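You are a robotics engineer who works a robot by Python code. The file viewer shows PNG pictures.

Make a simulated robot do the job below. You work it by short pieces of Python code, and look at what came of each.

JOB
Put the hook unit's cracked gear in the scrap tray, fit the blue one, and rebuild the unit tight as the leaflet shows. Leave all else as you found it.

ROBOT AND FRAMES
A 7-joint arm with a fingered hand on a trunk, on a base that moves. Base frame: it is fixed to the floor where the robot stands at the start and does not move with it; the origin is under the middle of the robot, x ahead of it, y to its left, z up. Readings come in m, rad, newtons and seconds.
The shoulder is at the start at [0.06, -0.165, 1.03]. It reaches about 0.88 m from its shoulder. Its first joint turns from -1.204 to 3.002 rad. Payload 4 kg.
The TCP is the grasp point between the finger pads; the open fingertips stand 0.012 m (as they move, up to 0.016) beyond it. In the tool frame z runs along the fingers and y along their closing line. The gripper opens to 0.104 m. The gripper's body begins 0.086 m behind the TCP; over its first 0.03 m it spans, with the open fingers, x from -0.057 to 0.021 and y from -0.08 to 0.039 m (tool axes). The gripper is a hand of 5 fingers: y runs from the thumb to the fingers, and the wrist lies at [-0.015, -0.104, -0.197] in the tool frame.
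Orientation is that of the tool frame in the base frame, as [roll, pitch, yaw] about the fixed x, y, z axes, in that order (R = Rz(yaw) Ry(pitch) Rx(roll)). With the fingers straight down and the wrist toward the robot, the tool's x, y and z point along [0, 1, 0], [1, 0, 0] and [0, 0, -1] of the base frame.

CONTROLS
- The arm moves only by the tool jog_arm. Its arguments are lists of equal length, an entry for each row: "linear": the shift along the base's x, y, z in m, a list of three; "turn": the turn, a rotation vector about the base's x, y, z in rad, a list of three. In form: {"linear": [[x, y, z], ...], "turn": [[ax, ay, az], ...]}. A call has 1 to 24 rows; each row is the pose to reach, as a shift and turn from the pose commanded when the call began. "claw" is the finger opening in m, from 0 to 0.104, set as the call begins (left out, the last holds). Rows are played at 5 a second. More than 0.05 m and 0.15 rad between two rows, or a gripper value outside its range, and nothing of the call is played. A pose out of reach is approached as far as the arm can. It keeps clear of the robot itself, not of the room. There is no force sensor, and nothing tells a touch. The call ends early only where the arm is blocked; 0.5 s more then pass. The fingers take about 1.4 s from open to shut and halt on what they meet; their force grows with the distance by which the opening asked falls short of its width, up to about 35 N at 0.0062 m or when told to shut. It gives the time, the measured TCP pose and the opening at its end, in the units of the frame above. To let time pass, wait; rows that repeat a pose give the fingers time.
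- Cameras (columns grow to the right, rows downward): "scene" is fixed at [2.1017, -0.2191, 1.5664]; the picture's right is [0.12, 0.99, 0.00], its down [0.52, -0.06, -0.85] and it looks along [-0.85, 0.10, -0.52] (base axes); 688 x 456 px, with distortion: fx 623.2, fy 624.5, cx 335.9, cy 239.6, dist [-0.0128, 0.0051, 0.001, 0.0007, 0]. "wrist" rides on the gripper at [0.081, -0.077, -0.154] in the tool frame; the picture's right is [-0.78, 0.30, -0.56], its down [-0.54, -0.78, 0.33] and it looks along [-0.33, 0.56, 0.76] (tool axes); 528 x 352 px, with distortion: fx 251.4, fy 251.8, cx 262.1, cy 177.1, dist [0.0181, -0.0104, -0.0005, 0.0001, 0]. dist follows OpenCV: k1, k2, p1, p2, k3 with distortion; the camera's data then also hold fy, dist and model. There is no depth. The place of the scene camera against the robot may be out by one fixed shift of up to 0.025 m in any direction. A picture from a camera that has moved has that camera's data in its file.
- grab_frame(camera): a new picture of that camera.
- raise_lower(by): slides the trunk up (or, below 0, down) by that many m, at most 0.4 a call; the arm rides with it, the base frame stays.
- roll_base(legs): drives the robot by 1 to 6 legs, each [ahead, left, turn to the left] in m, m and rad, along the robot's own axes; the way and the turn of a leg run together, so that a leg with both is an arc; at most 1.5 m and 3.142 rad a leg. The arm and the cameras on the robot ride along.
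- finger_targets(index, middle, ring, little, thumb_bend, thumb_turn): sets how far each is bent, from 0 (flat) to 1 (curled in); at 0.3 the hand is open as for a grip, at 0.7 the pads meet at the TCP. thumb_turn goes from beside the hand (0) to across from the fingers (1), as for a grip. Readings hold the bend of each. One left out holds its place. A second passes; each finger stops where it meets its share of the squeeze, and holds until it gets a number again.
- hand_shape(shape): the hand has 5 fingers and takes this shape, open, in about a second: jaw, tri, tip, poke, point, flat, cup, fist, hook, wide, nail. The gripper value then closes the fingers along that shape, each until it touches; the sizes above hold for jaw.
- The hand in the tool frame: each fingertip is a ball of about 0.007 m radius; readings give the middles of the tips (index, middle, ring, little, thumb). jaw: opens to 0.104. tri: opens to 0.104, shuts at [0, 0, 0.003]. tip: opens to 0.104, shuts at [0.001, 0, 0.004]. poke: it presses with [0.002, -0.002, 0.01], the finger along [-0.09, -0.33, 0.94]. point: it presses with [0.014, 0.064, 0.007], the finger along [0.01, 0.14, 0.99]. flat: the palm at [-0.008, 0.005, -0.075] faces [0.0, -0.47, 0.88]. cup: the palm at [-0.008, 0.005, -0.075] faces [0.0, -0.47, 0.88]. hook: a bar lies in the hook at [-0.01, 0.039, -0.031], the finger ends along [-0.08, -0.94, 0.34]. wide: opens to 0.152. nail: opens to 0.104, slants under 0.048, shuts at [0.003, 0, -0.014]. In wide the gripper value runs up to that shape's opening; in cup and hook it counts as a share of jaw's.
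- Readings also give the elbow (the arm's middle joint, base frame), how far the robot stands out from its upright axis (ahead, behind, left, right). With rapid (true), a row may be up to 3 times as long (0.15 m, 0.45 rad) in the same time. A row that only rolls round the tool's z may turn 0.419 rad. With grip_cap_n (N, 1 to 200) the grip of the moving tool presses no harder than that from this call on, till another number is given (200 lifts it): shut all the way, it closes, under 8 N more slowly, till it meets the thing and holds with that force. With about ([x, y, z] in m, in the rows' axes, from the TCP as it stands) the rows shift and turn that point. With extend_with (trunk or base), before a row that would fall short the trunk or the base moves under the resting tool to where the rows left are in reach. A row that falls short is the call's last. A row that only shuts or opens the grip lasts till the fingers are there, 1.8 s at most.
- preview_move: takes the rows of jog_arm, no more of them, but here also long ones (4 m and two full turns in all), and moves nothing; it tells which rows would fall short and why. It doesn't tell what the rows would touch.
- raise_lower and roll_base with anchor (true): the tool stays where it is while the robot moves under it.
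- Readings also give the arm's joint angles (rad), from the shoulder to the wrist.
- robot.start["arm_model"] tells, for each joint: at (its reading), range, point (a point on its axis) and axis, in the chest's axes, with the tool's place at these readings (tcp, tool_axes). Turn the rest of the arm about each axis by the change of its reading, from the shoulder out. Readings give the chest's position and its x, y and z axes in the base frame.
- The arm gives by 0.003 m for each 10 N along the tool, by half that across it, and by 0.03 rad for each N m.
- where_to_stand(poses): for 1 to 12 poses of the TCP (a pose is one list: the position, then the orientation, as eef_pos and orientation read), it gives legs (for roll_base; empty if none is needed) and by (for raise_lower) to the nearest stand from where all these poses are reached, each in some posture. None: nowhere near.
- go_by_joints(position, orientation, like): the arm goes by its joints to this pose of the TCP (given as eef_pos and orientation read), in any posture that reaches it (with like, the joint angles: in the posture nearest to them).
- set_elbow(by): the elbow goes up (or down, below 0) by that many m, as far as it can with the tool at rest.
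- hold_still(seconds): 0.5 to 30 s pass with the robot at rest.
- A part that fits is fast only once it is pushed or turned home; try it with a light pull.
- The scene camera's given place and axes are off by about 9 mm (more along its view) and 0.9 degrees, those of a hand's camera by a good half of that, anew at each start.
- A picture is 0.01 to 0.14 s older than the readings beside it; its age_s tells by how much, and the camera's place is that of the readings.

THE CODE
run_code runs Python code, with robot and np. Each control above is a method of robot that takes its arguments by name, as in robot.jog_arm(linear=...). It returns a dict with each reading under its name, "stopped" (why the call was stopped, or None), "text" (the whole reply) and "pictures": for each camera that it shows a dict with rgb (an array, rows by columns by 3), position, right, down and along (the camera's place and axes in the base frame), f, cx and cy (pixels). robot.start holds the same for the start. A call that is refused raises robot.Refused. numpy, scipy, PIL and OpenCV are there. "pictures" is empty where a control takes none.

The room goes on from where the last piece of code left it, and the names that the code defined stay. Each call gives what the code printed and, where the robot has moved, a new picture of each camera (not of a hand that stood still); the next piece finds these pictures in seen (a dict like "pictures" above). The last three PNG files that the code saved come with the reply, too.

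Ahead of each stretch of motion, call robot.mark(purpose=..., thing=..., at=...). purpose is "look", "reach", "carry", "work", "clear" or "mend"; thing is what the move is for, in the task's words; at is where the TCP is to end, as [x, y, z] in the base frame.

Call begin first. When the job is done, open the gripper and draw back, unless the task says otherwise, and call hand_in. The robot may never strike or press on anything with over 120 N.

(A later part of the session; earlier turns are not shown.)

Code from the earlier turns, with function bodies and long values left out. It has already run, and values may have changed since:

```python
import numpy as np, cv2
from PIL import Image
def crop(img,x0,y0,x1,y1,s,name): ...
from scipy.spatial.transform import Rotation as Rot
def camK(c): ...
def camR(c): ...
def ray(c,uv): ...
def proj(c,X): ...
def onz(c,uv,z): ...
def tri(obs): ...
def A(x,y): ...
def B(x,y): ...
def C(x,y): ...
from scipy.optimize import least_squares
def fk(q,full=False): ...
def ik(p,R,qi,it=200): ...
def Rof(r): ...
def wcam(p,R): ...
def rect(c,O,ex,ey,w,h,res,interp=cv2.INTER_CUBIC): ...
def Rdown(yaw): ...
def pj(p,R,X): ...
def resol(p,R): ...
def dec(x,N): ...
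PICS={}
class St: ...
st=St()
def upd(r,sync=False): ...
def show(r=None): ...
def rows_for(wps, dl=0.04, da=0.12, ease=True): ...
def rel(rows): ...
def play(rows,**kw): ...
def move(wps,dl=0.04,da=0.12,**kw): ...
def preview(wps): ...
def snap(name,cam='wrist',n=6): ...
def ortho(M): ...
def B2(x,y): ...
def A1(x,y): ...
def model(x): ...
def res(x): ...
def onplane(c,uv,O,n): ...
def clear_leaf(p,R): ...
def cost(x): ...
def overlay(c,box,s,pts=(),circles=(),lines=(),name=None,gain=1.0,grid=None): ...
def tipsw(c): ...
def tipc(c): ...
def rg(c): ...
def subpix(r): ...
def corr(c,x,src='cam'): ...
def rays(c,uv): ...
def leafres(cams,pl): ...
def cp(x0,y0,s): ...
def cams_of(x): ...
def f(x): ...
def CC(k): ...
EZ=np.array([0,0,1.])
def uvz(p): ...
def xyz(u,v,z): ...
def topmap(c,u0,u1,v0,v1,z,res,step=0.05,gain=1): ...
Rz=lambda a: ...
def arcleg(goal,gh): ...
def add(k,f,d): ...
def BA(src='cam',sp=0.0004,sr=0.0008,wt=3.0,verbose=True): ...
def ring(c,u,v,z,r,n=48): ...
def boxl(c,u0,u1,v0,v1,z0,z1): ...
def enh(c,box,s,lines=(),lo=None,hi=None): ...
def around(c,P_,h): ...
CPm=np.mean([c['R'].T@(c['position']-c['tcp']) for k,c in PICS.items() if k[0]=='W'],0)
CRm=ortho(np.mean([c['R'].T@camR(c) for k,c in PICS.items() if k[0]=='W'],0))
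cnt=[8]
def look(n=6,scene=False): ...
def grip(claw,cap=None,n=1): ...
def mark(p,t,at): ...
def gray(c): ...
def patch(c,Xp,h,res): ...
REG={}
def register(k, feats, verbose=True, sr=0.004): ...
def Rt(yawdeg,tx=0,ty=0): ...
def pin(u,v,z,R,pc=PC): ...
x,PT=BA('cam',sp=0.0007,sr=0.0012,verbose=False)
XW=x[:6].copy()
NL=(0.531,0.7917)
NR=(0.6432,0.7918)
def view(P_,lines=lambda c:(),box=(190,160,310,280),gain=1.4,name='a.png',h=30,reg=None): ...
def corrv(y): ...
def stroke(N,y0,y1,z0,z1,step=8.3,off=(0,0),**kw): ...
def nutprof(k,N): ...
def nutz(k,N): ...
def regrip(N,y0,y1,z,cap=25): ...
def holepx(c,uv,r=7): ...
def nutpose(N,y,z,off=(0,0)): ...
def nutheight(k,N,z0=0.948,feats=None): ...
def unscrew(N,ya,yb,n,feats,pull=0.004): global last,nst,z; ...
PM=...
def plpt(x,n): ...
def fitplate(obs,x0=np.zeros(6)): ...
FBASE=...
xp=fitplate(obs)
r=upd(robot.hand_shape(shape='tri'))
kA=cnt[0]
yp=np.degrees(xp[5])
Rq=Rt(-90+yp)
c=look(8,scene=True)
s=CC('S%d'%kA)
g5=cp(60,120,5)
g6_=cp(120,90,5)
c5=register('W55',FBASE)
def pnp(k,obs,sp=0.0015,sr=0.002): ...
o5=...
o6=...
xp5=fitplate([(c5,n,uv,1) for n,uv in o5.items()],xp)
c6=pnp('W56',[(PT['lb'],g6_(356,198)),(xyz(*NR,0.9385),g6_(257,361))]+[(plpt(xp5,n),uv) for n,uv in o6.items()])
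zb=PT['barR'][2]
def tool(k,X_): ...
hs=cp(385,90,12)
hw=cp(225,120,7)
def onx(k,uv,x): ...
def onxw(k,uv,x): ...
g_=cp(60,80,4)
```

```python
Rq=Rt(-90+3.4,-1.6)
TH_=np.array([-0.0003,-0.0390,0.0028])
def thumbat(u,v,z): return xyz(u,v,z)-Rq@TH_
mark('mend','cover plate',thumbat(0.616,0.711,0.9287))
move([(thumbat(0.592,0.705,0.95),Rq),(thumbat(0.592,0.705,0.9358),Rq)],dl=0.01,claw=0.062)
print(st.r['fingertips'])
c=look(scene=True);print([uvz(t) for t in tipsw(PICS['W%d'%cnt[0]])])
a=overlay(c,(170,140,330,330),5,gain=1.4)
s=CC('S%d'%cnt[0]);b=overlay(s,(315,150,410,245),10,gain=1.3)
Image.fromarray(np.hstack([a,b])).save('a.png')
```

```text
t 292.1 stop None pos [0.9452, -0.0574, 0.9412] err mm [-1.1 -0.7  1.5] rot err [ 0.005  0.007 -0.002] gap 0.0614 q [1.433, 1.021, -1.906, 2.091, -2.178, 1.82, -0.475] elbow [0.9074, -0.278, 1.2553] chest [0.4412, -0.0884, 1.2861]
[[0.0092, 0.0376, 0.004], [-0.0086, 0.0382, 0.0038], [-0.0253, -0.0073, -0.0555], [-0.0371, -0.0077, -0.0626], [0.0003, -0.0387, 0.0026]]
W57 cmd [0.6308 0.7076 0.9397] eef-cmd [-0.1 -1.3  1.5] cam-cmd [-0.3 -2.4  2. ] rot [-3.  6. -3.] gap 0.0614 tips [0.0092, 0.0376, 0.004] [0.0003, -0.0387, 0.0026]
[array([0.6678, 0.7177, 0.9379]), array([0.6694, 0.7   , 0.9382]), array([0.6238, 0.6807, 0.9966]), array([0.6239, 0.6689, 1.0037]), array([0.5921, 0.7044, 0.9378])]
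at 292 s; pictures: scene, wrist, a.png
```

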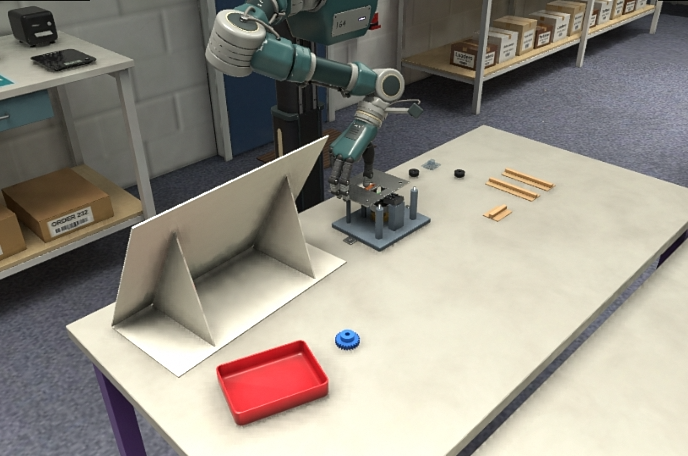

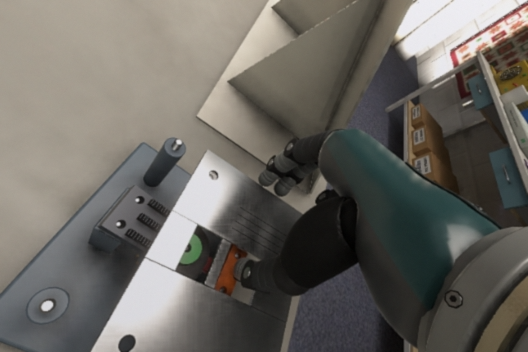

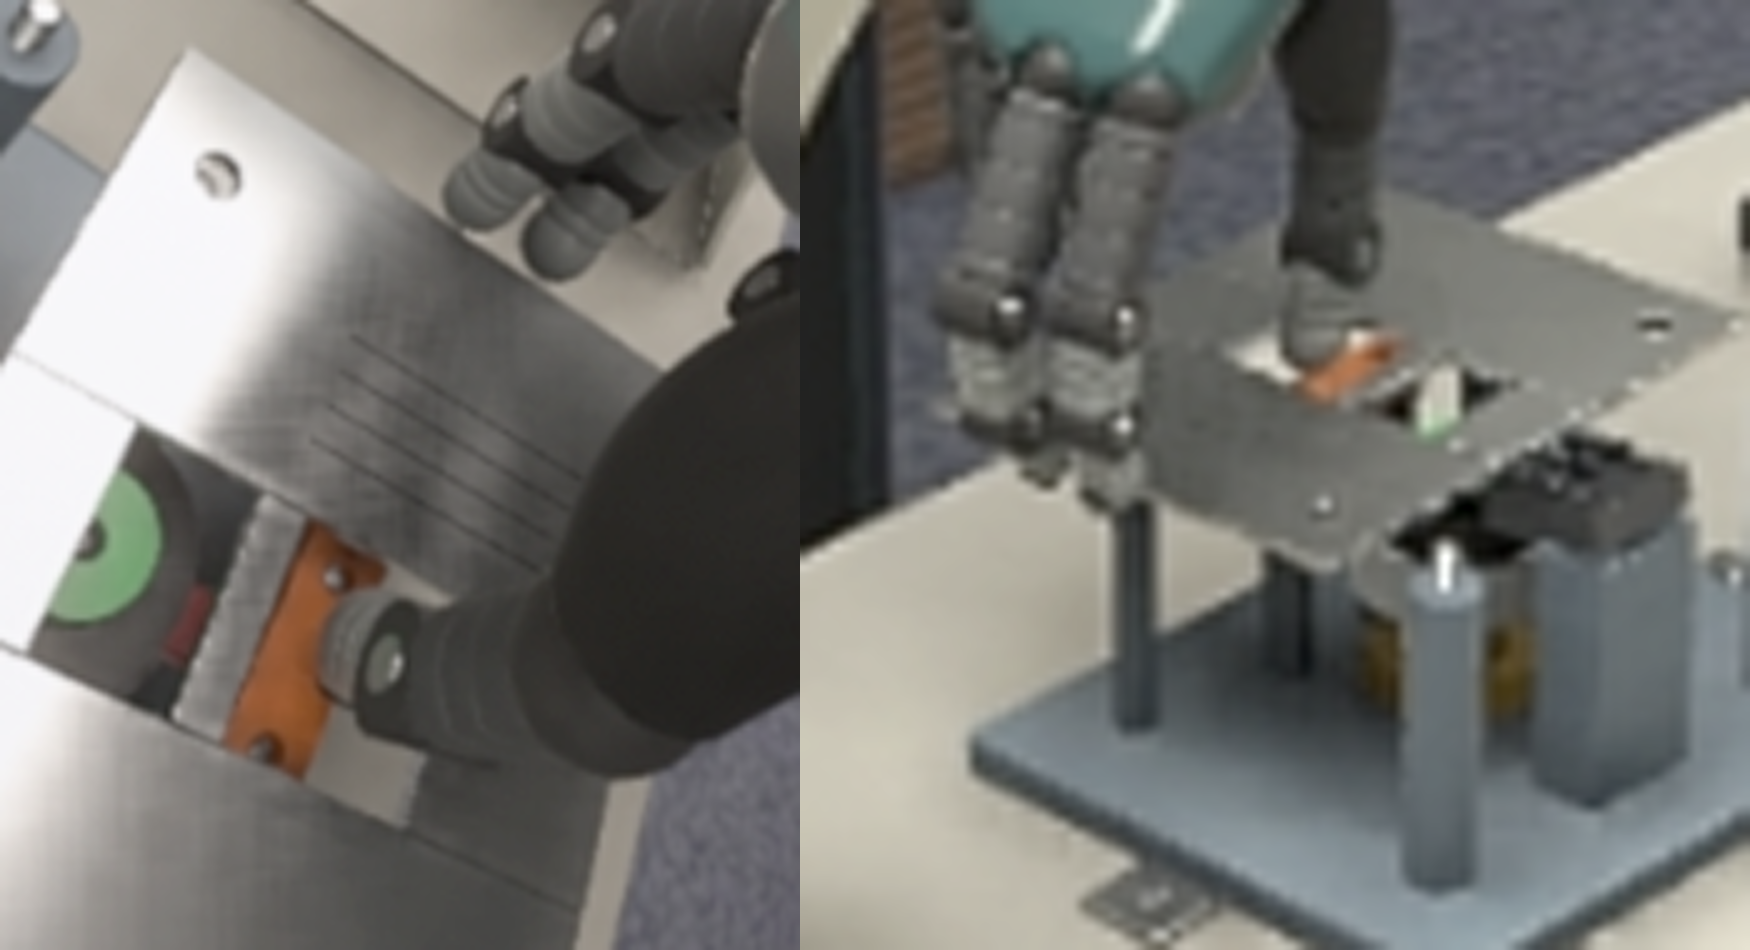

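```python
move([(thumbat(0.607,0.707,0.935),Rq)],dl=0.003)
c=look(scene=True);print([uvz(t) for t in tipsw(PICS['W%d'%cnt[0]])])
a=overlay(c,(170,140,330,330),5,gain=1.4)
s=CC('S%d'%cnt[0]);b=overlay(s,(315,150,410,245),10,gain=1.3)
Image.fromarray(np.hstack([a,b])).save('a.png')
```

```text
t 294.0 stop None pos [0.9554, -0.0668, 0.9418] err mm [-1.7  0.5  2.9] rot err [0.006 0.008 0.   ] gap 0.0652 q [1.484, 1.052, -1.951, 2.086, -2.176, 1.784, -0.506] elbow [0.9059, -0.287, 1.26] chest [0.4396, -0.0877, 1.2823]
W58 cmd [0.6458 0.7096 0.9389] eef-cmd [-1.4 -1.1  2.9] cam-cmd [-2.1 -0.4  2.8] rot [-1.  8.  0.] gap 0.0652 tips [0.0092, 0.0376, 0.004] [0.0001, -0.0404, 0.0032]
[array([0.6814, 0.72  , 0.9384]), array([0.6831, 0.7022, 0.9387]), array([0.6376, 0.6829, 0.9972]), array([0.6378, 0.6711, 1.0043]), array([0.6041, 0.7062, 0.9379])]
at 294 s; pictures: scene, wrist, a.png
```

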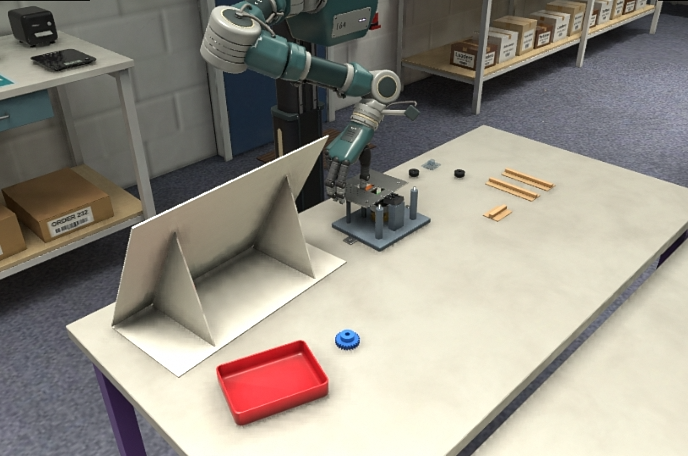

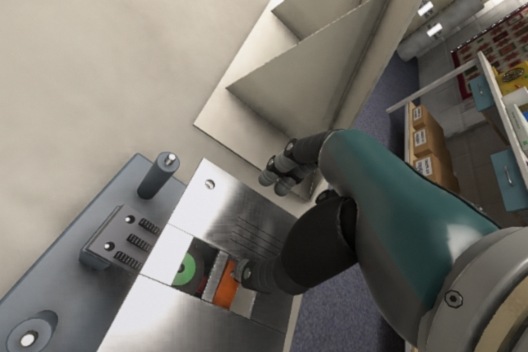

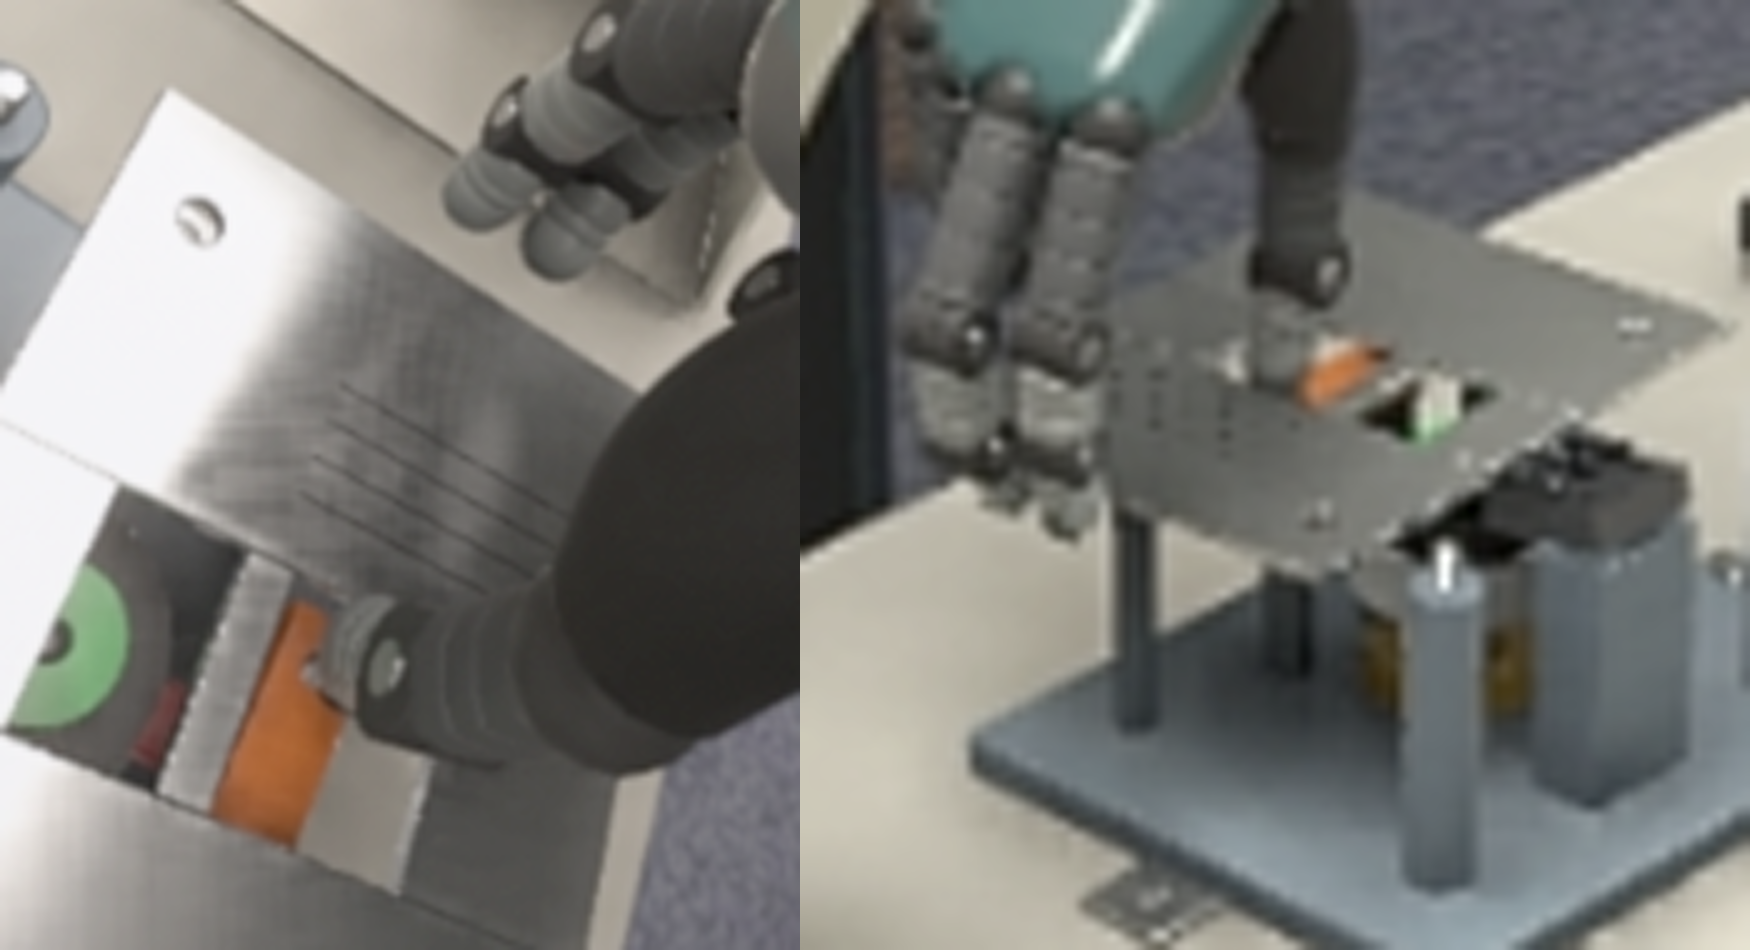

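```python
move([(thumbat(0.611,0.708,0.9362),Rq),(thumbat(0.619,0.711,0.9362),Rq)],dl=0.003)
c=look(scene=True);print([uvz(t) for t in tipsw(PICS['W%d'%cnt[0]])])
a=overlay(c,(150,140,330,330),5,gain=1.4)
s=CC('S%d'%cnt[0]);b=overlay(s,(315,150,410,245),10,gain=1.3)
Image.fromarray(np.hstack([a,b])).save('a.png')
```

```text
t 295.8 stop None pos [0.9674, -0.0742, 0.9413] err mm [-0.3  0.   1.2] rot err [-0.002  0.003 -0.003] gap 0.0606 q [1.489, 1.072, -1.957, 2.066, -2.19, 1.773, -0.539] elbow [0.9068, -0.2938, 1.2615] chest [0.443, -0.0882, 1.2824]
W59 cmd [0.6578 0.7136 0.9401] eef-cmd [-0.2 -0.2  1.2] cam-cmd [-1.8 -1.7  0.7] rot [-3. -1. -2.] gap 0.0606 tips [0.0092, 0.0376, 0.004] [-0.0003, -0.0386, 0.0031]
[array([0.6947, 0.7247, 0.9383]), array([0.6963, 0.7069, 0.9386]), array([0.6502, 0.6878, 0.9967]), array([0.6503, 0.676 , 1.0038]), array([0.6192, 0.7109, 0.9371])]
at 296 s; pictures: scene, wrist, a.png
```

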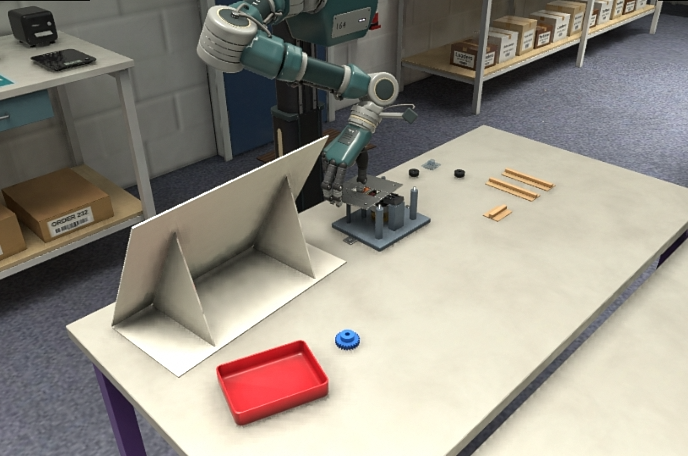

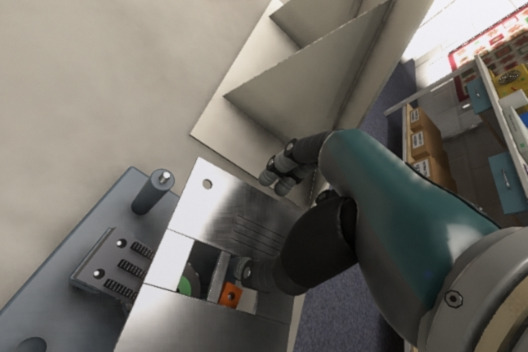

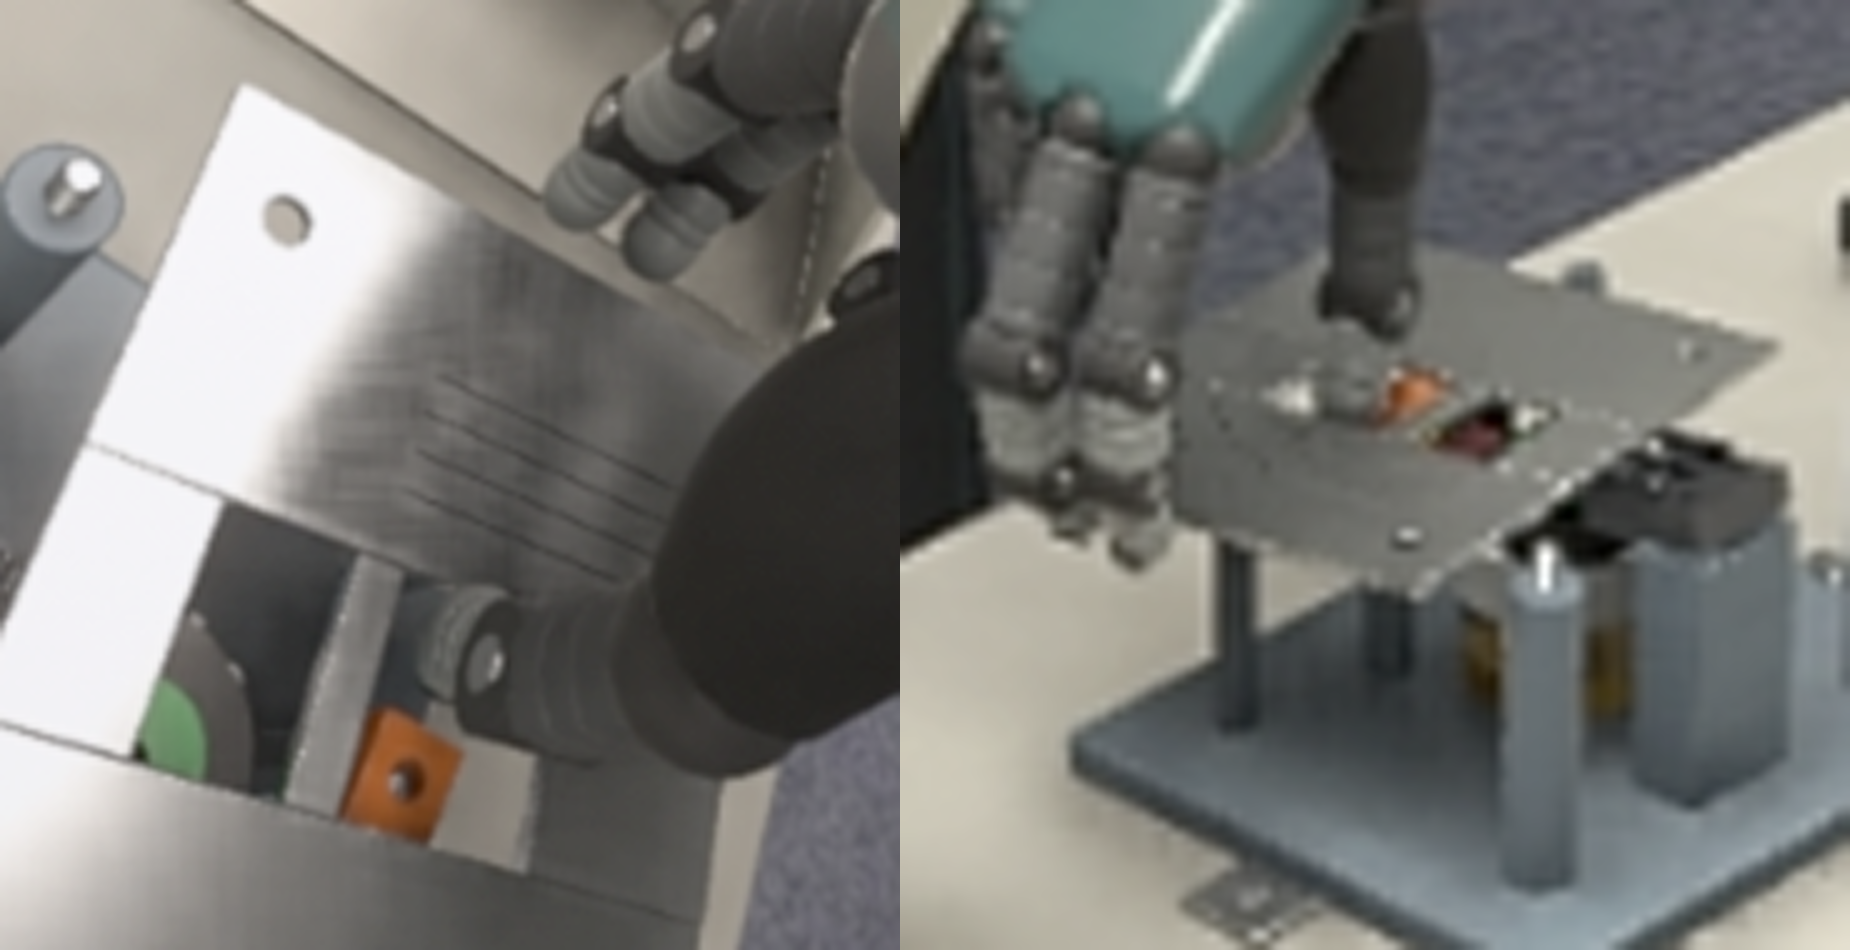

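```python
g=cp(150,140,5);h=cp(315,150,10)
c=pnp('W59',[(PT['lb'],(190.9,133.6)),(xyz(*NR,0.9385),g(82,173)),(PT['barR'],g(405,781)),(PT['dogR'],(121.5,243.5)),(PT['dogL'],(98.5,273.5))]);s=CC('S59')
obs=[(c,n,g(*uv),1) for n,uv in dict(cFR=(243,83),hR=(288,220),sFR=(223,497),sFL=(130,757),sNR=(362,550),sNL=(285,800),wFR=(404,568),wFL=(336,820),wNL=(527,873)).items()]
obs+=[(s,n,h(uv[0]-900,uv[1]),1) for n,uv in dict(cFL=(1778,345),hL=(1690,350),hR=(1408,537),cFR=(1410,597)).items()]
xp=fitplate(obs,xp)
for n in PM: print(n,uvz(plpt(xp,n)))
print('bar corners',[uvz(onz(c,g(*uv),0.9282)) for uv in((385,705),(465,750))])
print([uvz(c['tcpr']+c['Rr']@np.array(t)) for t in st.r['fingertips']])
```

```text
W59 res [-1.3  0.2 -0.   0.5  0.5  0.9 -0.1 -0.8  0.1 -0.5] tcp-cmd [ 0.4 -0.2 -0.5]
plate d(mm) [ 21.7 -35.3  -0.6] rot deg [ 1.22 -1.59  9.52] res [-0.1 -0.2 -0.  -0.1  0.5 -0.  -0.1  0.1 -0.4  0.  -0.2  0.4  0.7  0.2  0.3 -0.4 -0.2  0.1  0.6 -0.2 -0.1  0.4 -0.4  1.   0.5 -0.1]
cFL [0.5275 0.7576 0.9318]
cFR [0.6715 0.7817 0.9361]
cNL [0.546  0.6475 0.9297]
cNR [0.69   0.6716 0.934 ]
hL [0.5466 0.7466 0.9321]
hR [0.6572 0.7652 0.9354]
sFL [0.587  0.7478 0.9331]
sFR [0.6185 0.7531 0.9341]
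sNL [0.5904 0.7274 0.9328]
sNR [0.6219 0.7327 0.9337]
wFL [0.5917 0.7197 0.9326]
wFR [0.6232 0.725  0.9335]
wNL [0.5966 0.6901 0.932 ]
wNR [0.6282 0.6954 0.933 ]
bar corners [array([0.6074, 0.7177, 0.9282]), array([0.6075, 0.7036, 0.9282])]
[array([0.6953, 0.7247, 0.9365]), array([0.6969, 0.707 , 0.9368]), array([0.6509, 0.6878, 0.9949]), array([0.651, 0.676, 1.002]), array([0.6198, 0.711 , 0.9354])]
at 296 s; pictures: none, as the robot has not moved
```

```python
Rq=Rt(-90+9.5,-3.0)
move([(thumbat(0.6175,0.7135,0.9352),Rq),(thumbat(0.617,0.7142,0.9290),Rq)],dl=0.003,da=0.05)
c=look(4);print([uvz(t) for t in tipsw(PICS['W%d'%cnt[0]])])
a=overlay(c,(150,140,330,330),5,gain=1.4)
grip(0.0,15)
c=look(scene=True);print([uvz(t) for t in tipsw(PICS['W%d'%cnt[0]])])
b=overlay(c,(150,140,330,330),5,gain=1.4)
s=CC('S%d'%cnt[0]);overlay(s,(310,150,410,245),10,gain=1.3,name='b.png')
Image.fromarray(np.hstack([a,b])).save('a.png')
```

```text
t 297.4 stop None pos [0.9722, -0.0685, 0.9353] err mm [ 0.4 -0.9  1.5] rot err [-0.002 -0.002  0.004] gap 0.0636 q [1.482, 1.061, -1.984, 2.072, -2.276, 1.744, -0.604] elbow [0.9091, -0.2902, 1.2559] chest [0.4431, -0.0882, 1.2824]
W60 cmd [0.6552 0.7209 0.9338] eef-cmd [ 0.9 -0.2  1.5] cam-cmd [ 1.5 -0.8  1.4] rot [ 1. -3.  0.] gap 0.0636 tips [0.0092, 0.0376, 0.004] [0.0003, -0.0397, 0.0026]
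[array([0.6918, 0.7361, 0.9334]), array([0.6954, 0.7187, 0.9336]), array([0.6502, 0.694 , 0.9903]), array([0.6514, 0.6822, 0.9974]), array([0.6171, 0.7143, 0.9305])]
gap 0.0423 bend [0.54, 0.59, 0.98, 0.99, 0.53, 1.0] None
W61 cmd [0.6552 0.7209 0.9338] eef-cmd [ 1.2  0.2 -0.4] cam-cmd [ 0.7 -1.5  0.5] rot [-1. -2.  0.] gap 0.0423 tips [0.0083, 0.0279, 0.0024] [-0.0006, -0.0266, 0.0026]
[array([0.6826, 0.734 , 0.9326]), array([0.6797, 0.7163, 0.9317]), array([0.6509, 0.6948, 0.9929]), array([0.6524, 0.6844, 0.999 ]), array([0.6305, 0.716 , 0.9293])]
at 299 s; pictures: scene, wrist, b.png, a.png
```

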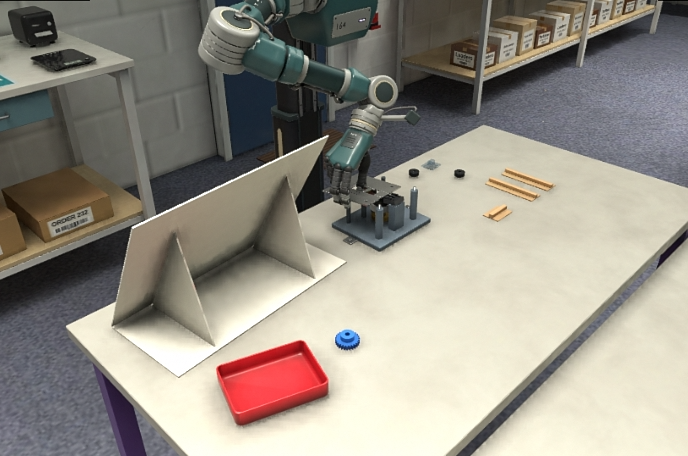

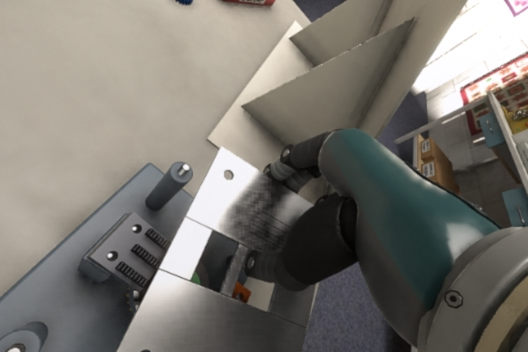

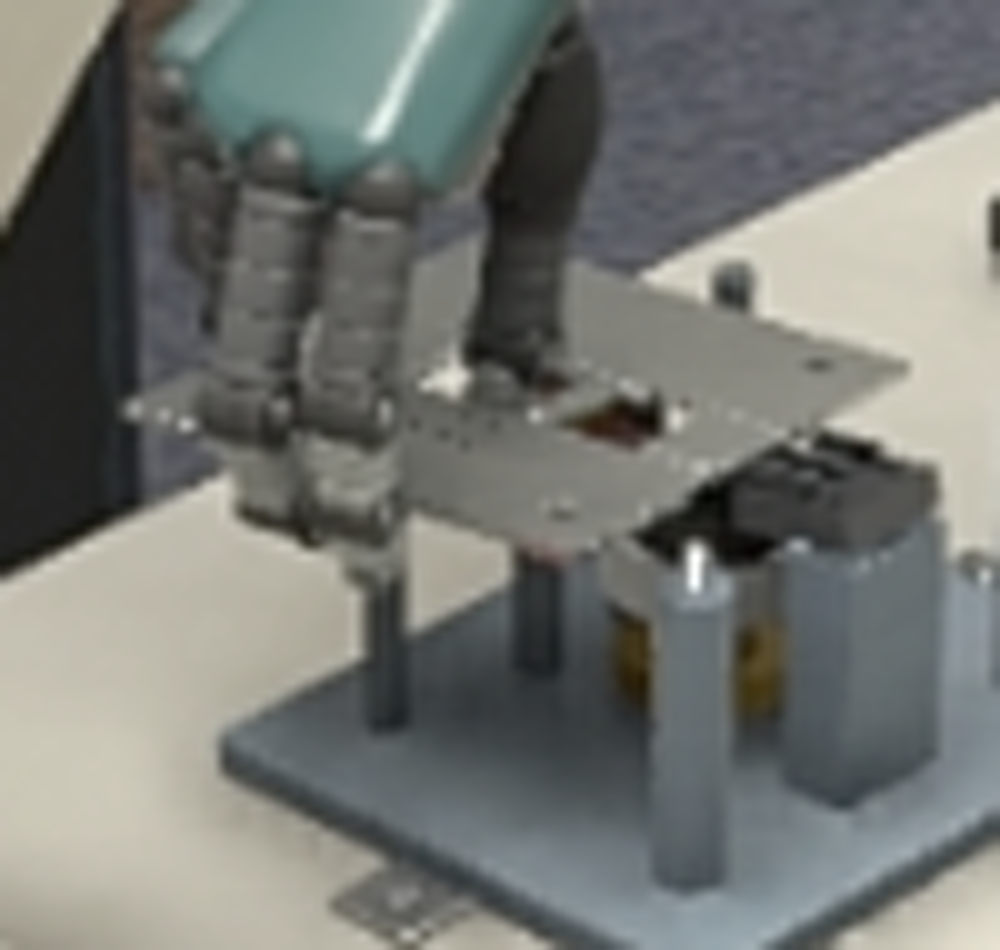

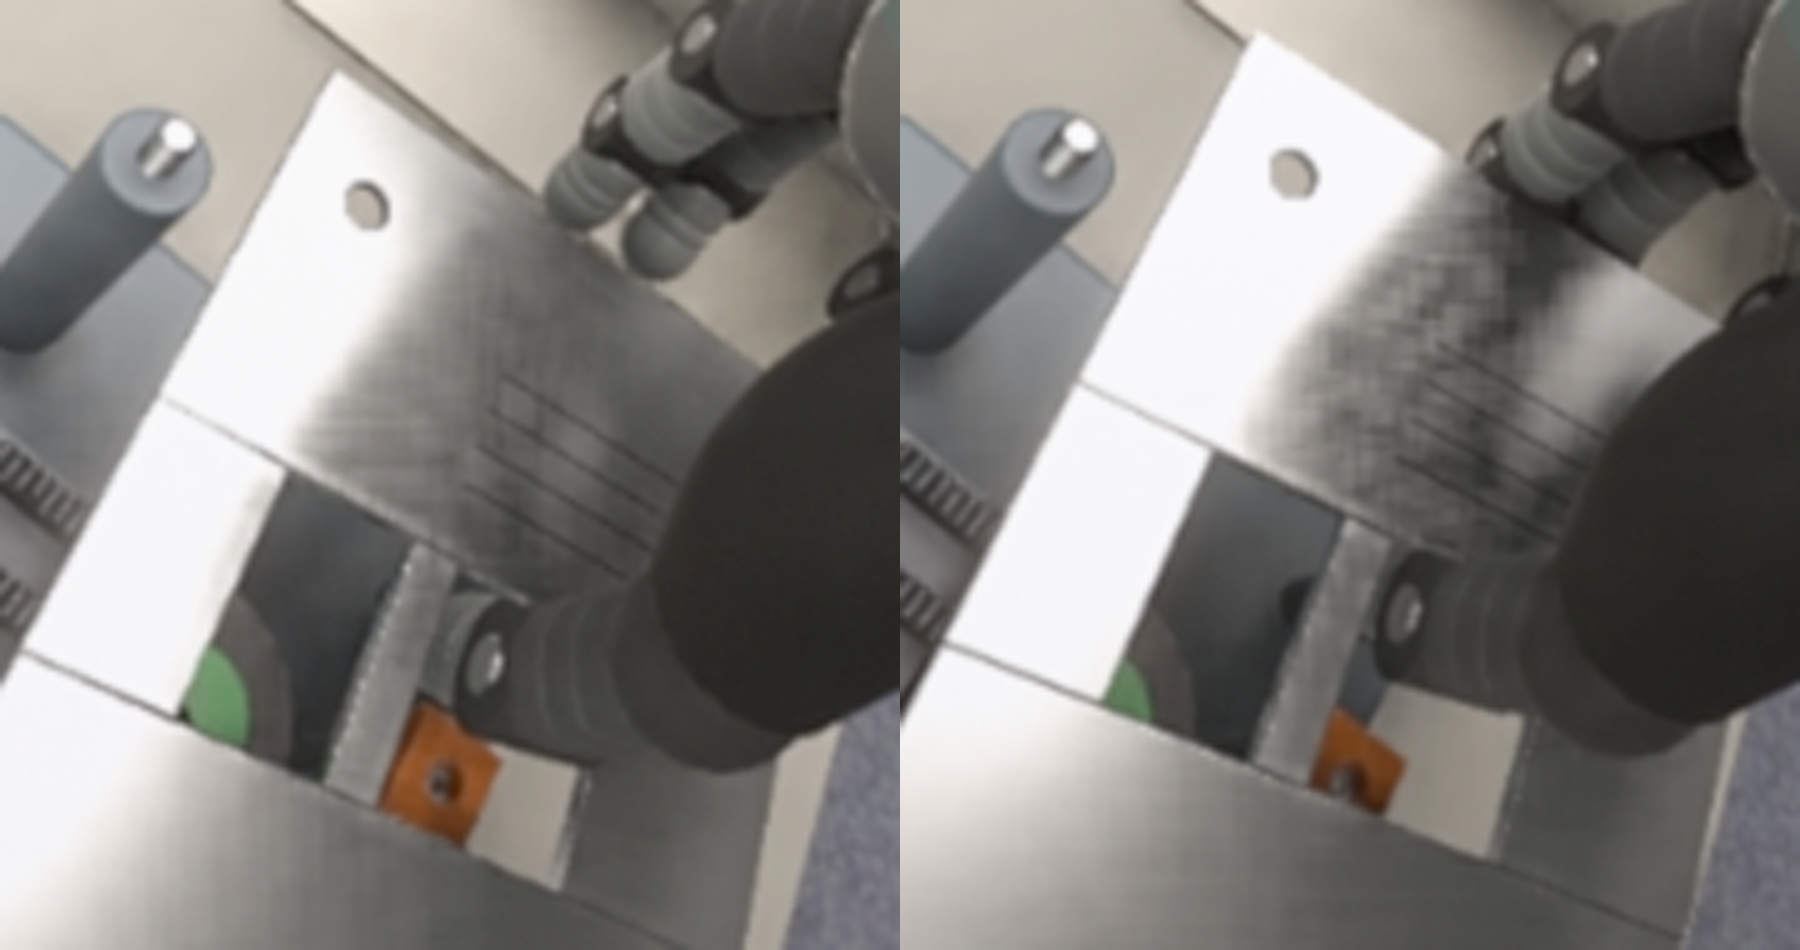

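```python
g=cp(150,140,5);h=cp(310,150,10)
def gg(x,y): return g(x-900,y)
c=pnp('W61',[(PT['lb'],(207,140)),(xyz(*NR,0.9385),gg(1078,135)),(PT['dogR'],(136.5,229.5)),(PT['dogL'],(112,257))]);s=CC('S61')
obs=[(c,n,gg(*uv),1) for n,uv in dict(cFR=(1256,32),hR=(1293,173),sFR=(1212,451),sFL=(1104,697),sNR=(1345,515),sNL=(1250,757),wFL=(1308,780),wNL=(1492,860)).items()]
obs+=[(s,n,h(*uv),1) for n,uv in dict(cFL=(907,367),hL=(820,363),hR=(563,513),cNR=(122,410)).items()]
xp=fitplate(obs,xp)
for n in ('cFL','cFR','cNL','cNR','wFR','wNR'): print(n,uvz(plpt(xp,n)),tool('W61',plpt(xp,n)))
mark('carry','cover plate',xyz(0.208,0.90,0.86))
move([(st.p+0.012*EZ,st.R)],dl=0.002)
c=look(scene=True);print(st.r['fingertips'])
overlay(c,(130,120,350,352),5,gain=1.4,name='a.png')
s=CC('S%d'%cnt[0]);overlay(s,(310,145,410,240),10,gain=1.3,name='b.png')
```

```text
W61 res [-0.2 -0.5  0.1  1.9  0.1  0.1 -0.2 -0.3] tcp-cmd [ 2.5  1.1 -0.7]
plate d(mm) [ 26.5 -35.1   3.1] rot deg [-0.15 -7.67 11.71] res [ 0.  -0.4  0.  -0.2  0.2 -0.8 -0.5  0.5  0.  -0.4  0.5  0.7 -0.5  0.5  0.5 -0.   0.4  0.1 -0.1  0.9 -0.9  0.8 -0.3  0.6]
cFL [0.5314 0.7547 0.9261] [ 0.0543 -0.1178  0.0008]
cFR [0.6731 0.7843 0.9454] [ 0.0595  0.0277 -0.0104]
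cNL [0.554  0.6453 0.9279] [-0.0573 -0.1139 -0.0008]
cNR [0.6956 0.6749 0.9472] [-0.0521  0.0316 -0.012 ]
wFR [0.6275 0.7257 0.9386] [ 0.0095 -0.0274 -0.0067]
wNR [0.6335 0.6964 0.9391] [-0.0205 -0.0264 -0.0072]
t 301.0 stop None pos [0.9718, -0.0669, 0.9449] err mm [-0.   0.7 -0.9] rot err [0.002 0.005 0.003] gap 0.0297 q [1.501, 1.073, -1.97, 2.091, -2.257, 1.759, -0.62] elbow [0.9047, -0.2958, 1.2629] chest [0.4425, -0.0878, 1.2824]
W62 cmd [0.6552 0.7209 0.9458] eef-cmd [-0.6  0.4 -0.9] cam-cmd [-0.5 -0.1 -0.3] rot [-1.  3.  4.] gap 0.0297 tips [0.0093, 0.017, 0.0027] [-0.0006, -0.0223, 0.002]
[[0.0093, 0.017, 0.0027], [-0.0089, 0.0112, 0.0013], [-0.0254, -0.0037, -0.0655], [-0.0365, -0.0062, -0.0714], [-0.0006, -0.0223, 0.002]]
at 301 s; pictures: scene, wrist, a.png, b.png
```

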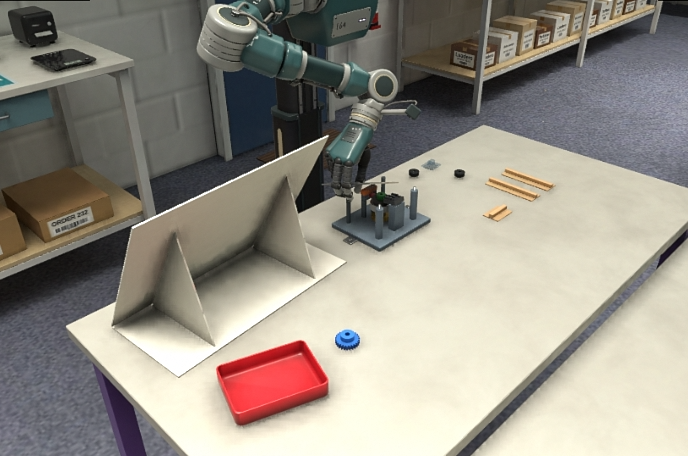

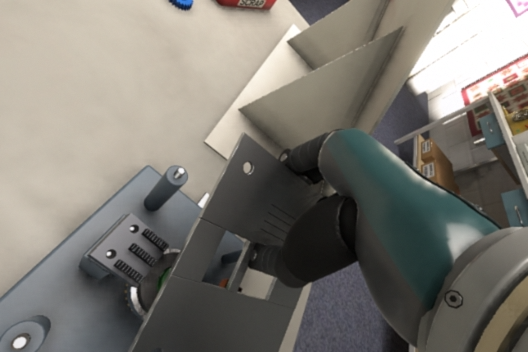

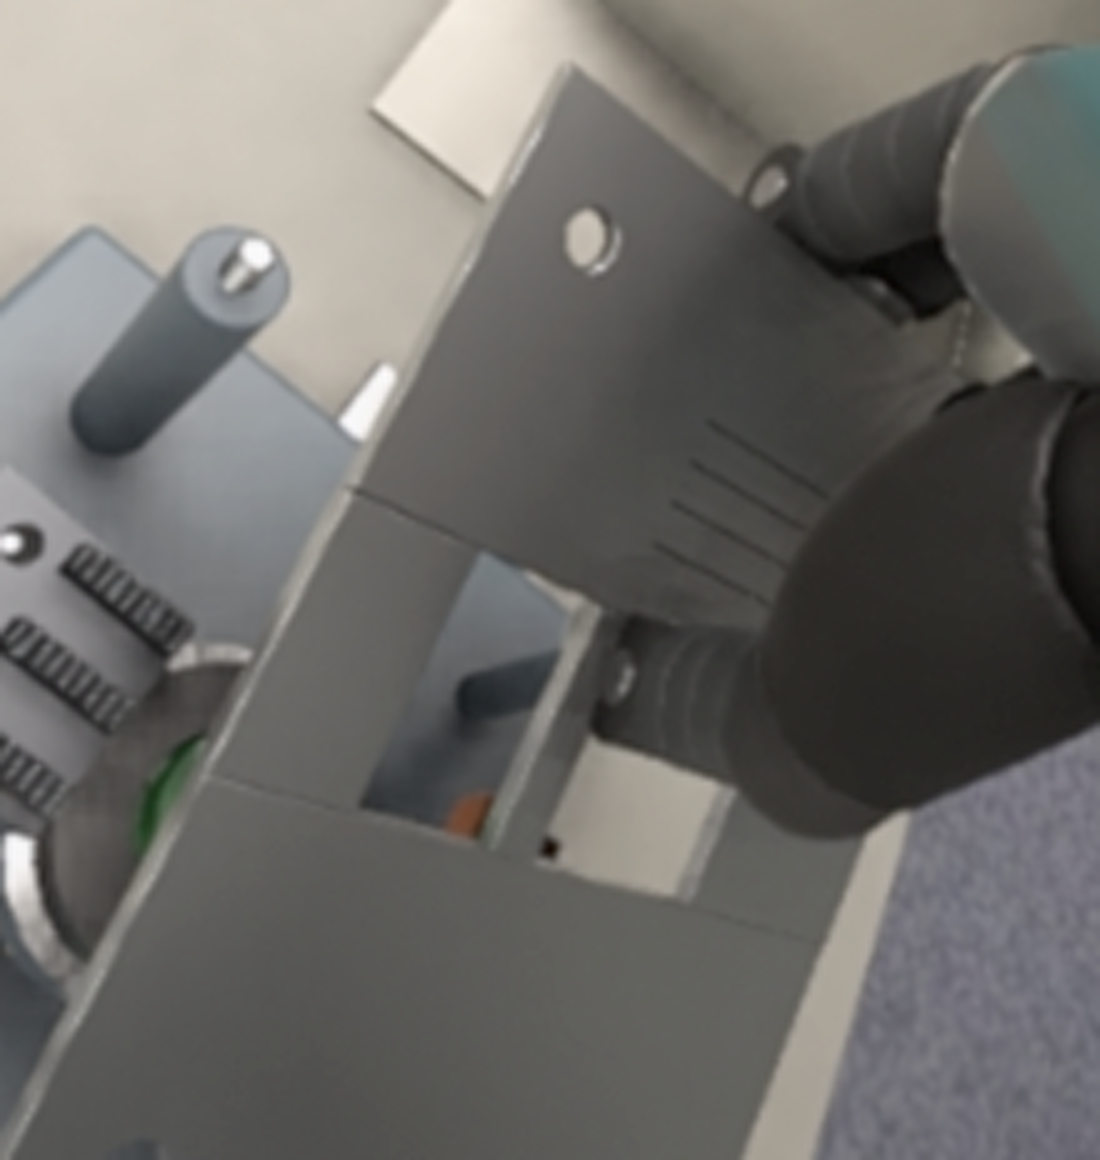

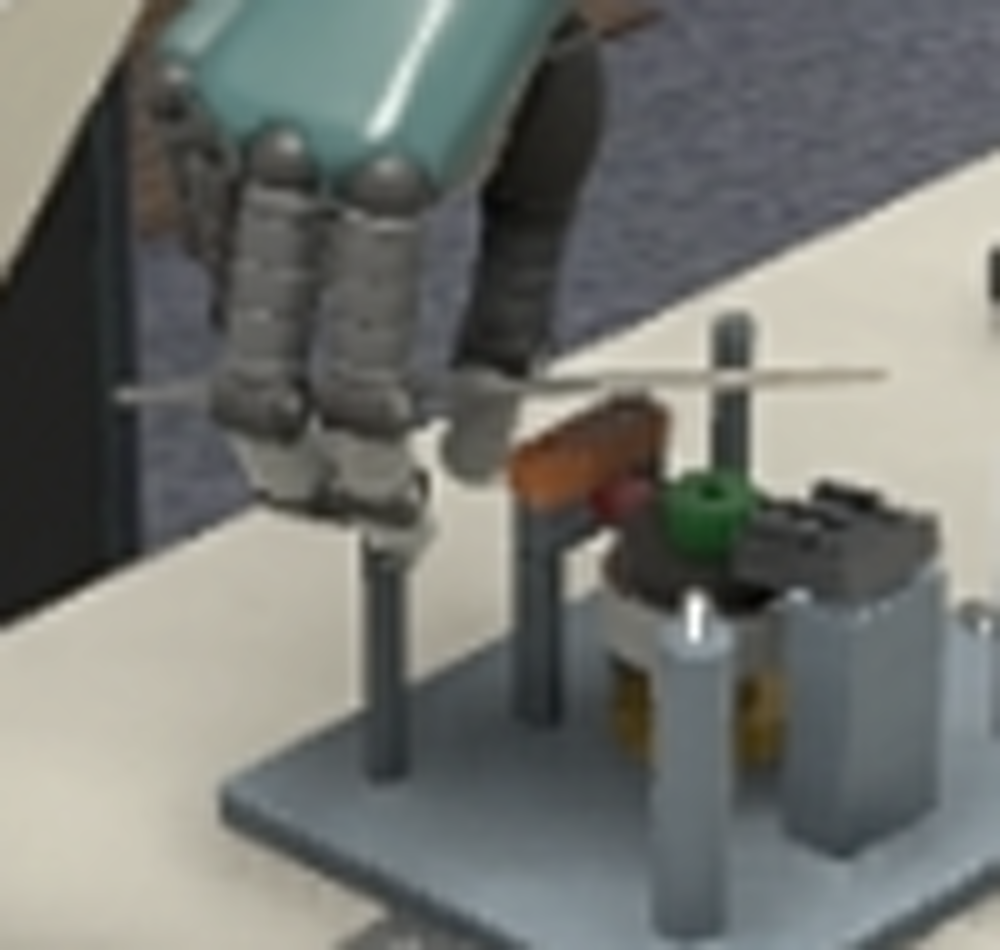

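```python
g=cp(130,120,5);h=cp(310,145,10)
c=pnp('W62',[(PT['lb'],g(370,110)),(xyz(*NR,0.9385),g(257,254)),(PT['dogR'],g(22,544)),(xyz(*NL,0.9385),(21.5,343))]);s=CC('S62')
obs=[(c,n,g(*uv),1) for n,uv in dict(cFR=(570,65),hR=(594,240),sFR=(480,551),sFL=(358,807),sNR=(600,605),sNL=(497,848),wFL=(537,860),wNL=(690,903)).items()]
obs+=[(s,n,h(*uv),1) for n,uv in dict(cFL=(885,374),cNR=(113,393)).items()]
xp=fitplate(obs,xp+np.array([0,0,0.02,0.4,0,0]))
for n in ('cFL','cFR','cNL','cNR','wFR','wNR','wFL','wNL'): print(n,uvz(plpt(xp,n)),tool('W62',plpt(xp,n)))
r=upd(robot.hold_still(seconds=1.0));print(r['finger_gap'],r['fingertips'])
c=look(scene=True)
print(np.abs(gray(PICS['W62'])-gray(c))[130:340,140:300].mean())
overlay(s,(325,160,425,255),12,gain=1.6,name='b.png',grid=10)
```

```text
W62 res [ 0.1 -0.1 -0.1  0.7  0.9  0.  -0.3 -0.2] tcp-cmd [-1.  -0.1 -0.7]
plate d(mm) [ 27.6 -38.6  16.4] rot deg [ 16.18 -20.98  16.52] res [ 0.1  0.1 -0.5 -0.1  0.6 -0.2  0.2  0.4  0.2  0.  -0.9 -0.2  0.1 -0.1  0.   0.1 -0.1  0.   0.  -0.1]
cFL [0.5312 0.7464 0.9337] [ 0.0454 -0.1178  0.0055]
cFR [0.6618 0.779  0.9903] [ 0.0556  0.0189 -0.0447]
cNL [0.5675 0.6435 0.9094] [-0.062  -0.1005  0.0309]
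cNR [0.698  0.6762 0.9661] [-0.0518  0.0362 -0.0194]
wFR [0.6264 0.7221 0.9578] [ 0.0055 -0.0271 -0.0142]
wNR [0.6361 0.6945 0.9513] [-0.0234 -0.0224 -0.0074]
wFL [0.5978 0.7149 0.9454] [ 0.0032 -0.057  -0.0032]
wNL [0.6075 0.6873 0.9389] [-0.0256 -0.0524  0.0036]
0.0285 [[0.0093, 0.017, 0.0027], [-0.0089, 0.0112, 0.0013], [-0.0254, -0.0037, -0.0655], [-0.0365, -0.0062, -0.0714], [-0.0006, -0.0223, 0.002]]
W63 cmd [0.6552 0.7209 0.9458] eef-cmd [-0.6  0.4 -1. ] cam-cmd [-0.6 -0.2 -0.3] rot [-1.  1.  5.] gap 0.0285 tips [0.0093, 0.017, 0.0027] [-0.0006, -0.0223, 0.002]
2.9079463
at 302 s; pictures: scene, wrist, b.png
```

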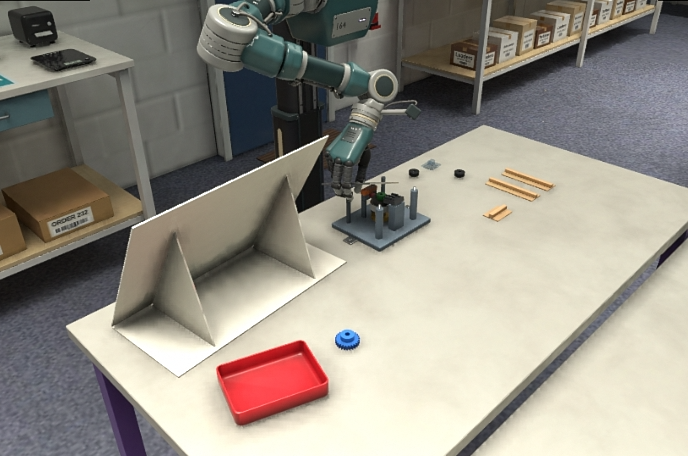

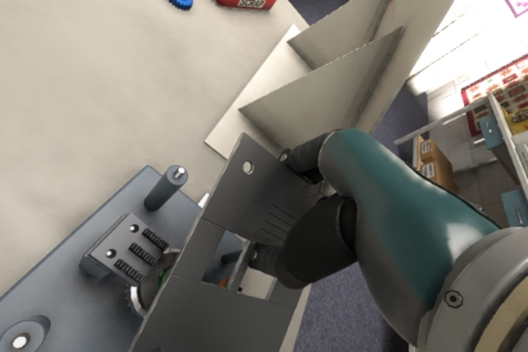

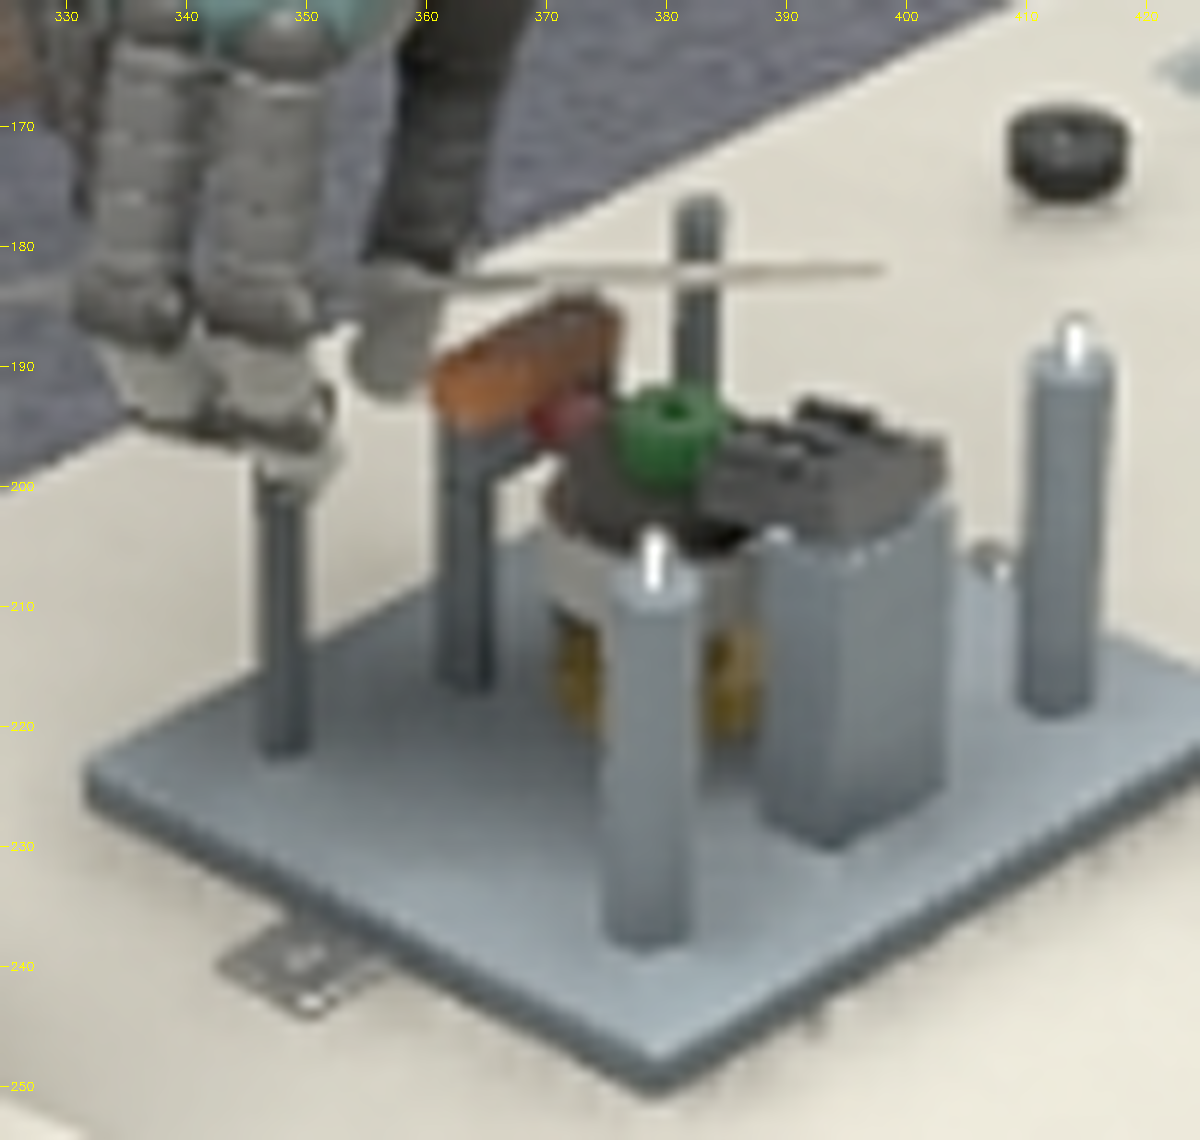

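```python
mark('mend','cover plate',st.p-0.012*EZ)
p_=st.p.copy()
for dz,cl in((0.003,0.034),(0.006,0.041),(0.009,0.048)):
    r=play([(p_-dz*EZ,st.R)]*2,claw=cl,grip_cap_n=8);print(r['finger_gap'],r['fingertips'][:2],r['fingertips'][4])
c=look(scene=True)
a=overlay(c,(130,120,330,352),4,gain=1.4)
s=CC('S%d'%cnt[0]);b=overlay(s,(305,140,421,256),8,gain=1.3)
Image.fromarray(np.hstack([a,b])).save('a.png')
```

```text
0.033 [[0.0085, 0.0202, 0.0024], [-0.009, 0.0146, 0.0006]] [-0.0009, -0.0264, 0.0022]
0.0466 [[0.0084, 0.0304, 0.0041], [-0.0078, 0.0308, 0.004]] [-0.0004, -0.0324, 0.0029]
0.0494 [[0.0081, 0.0323, 0.0036], [-0.0079, 0.0319, 0.0041]] [0.0002, -0.0334, 0.0034]
W64 cmd [0.6552 0.7209 0.9368] eef-cmd [ 1.  -0.7 -0.3] cam-cmd [ 0.2 -2.1 -1. ] rot [-0. -0.  2.] gap 0.0494 tips [0.0081, 0.0323, 0.0036] [0.0002, -0.0334, 0.0034]
at 305 s; pictures: scene, wrist, a.png
```

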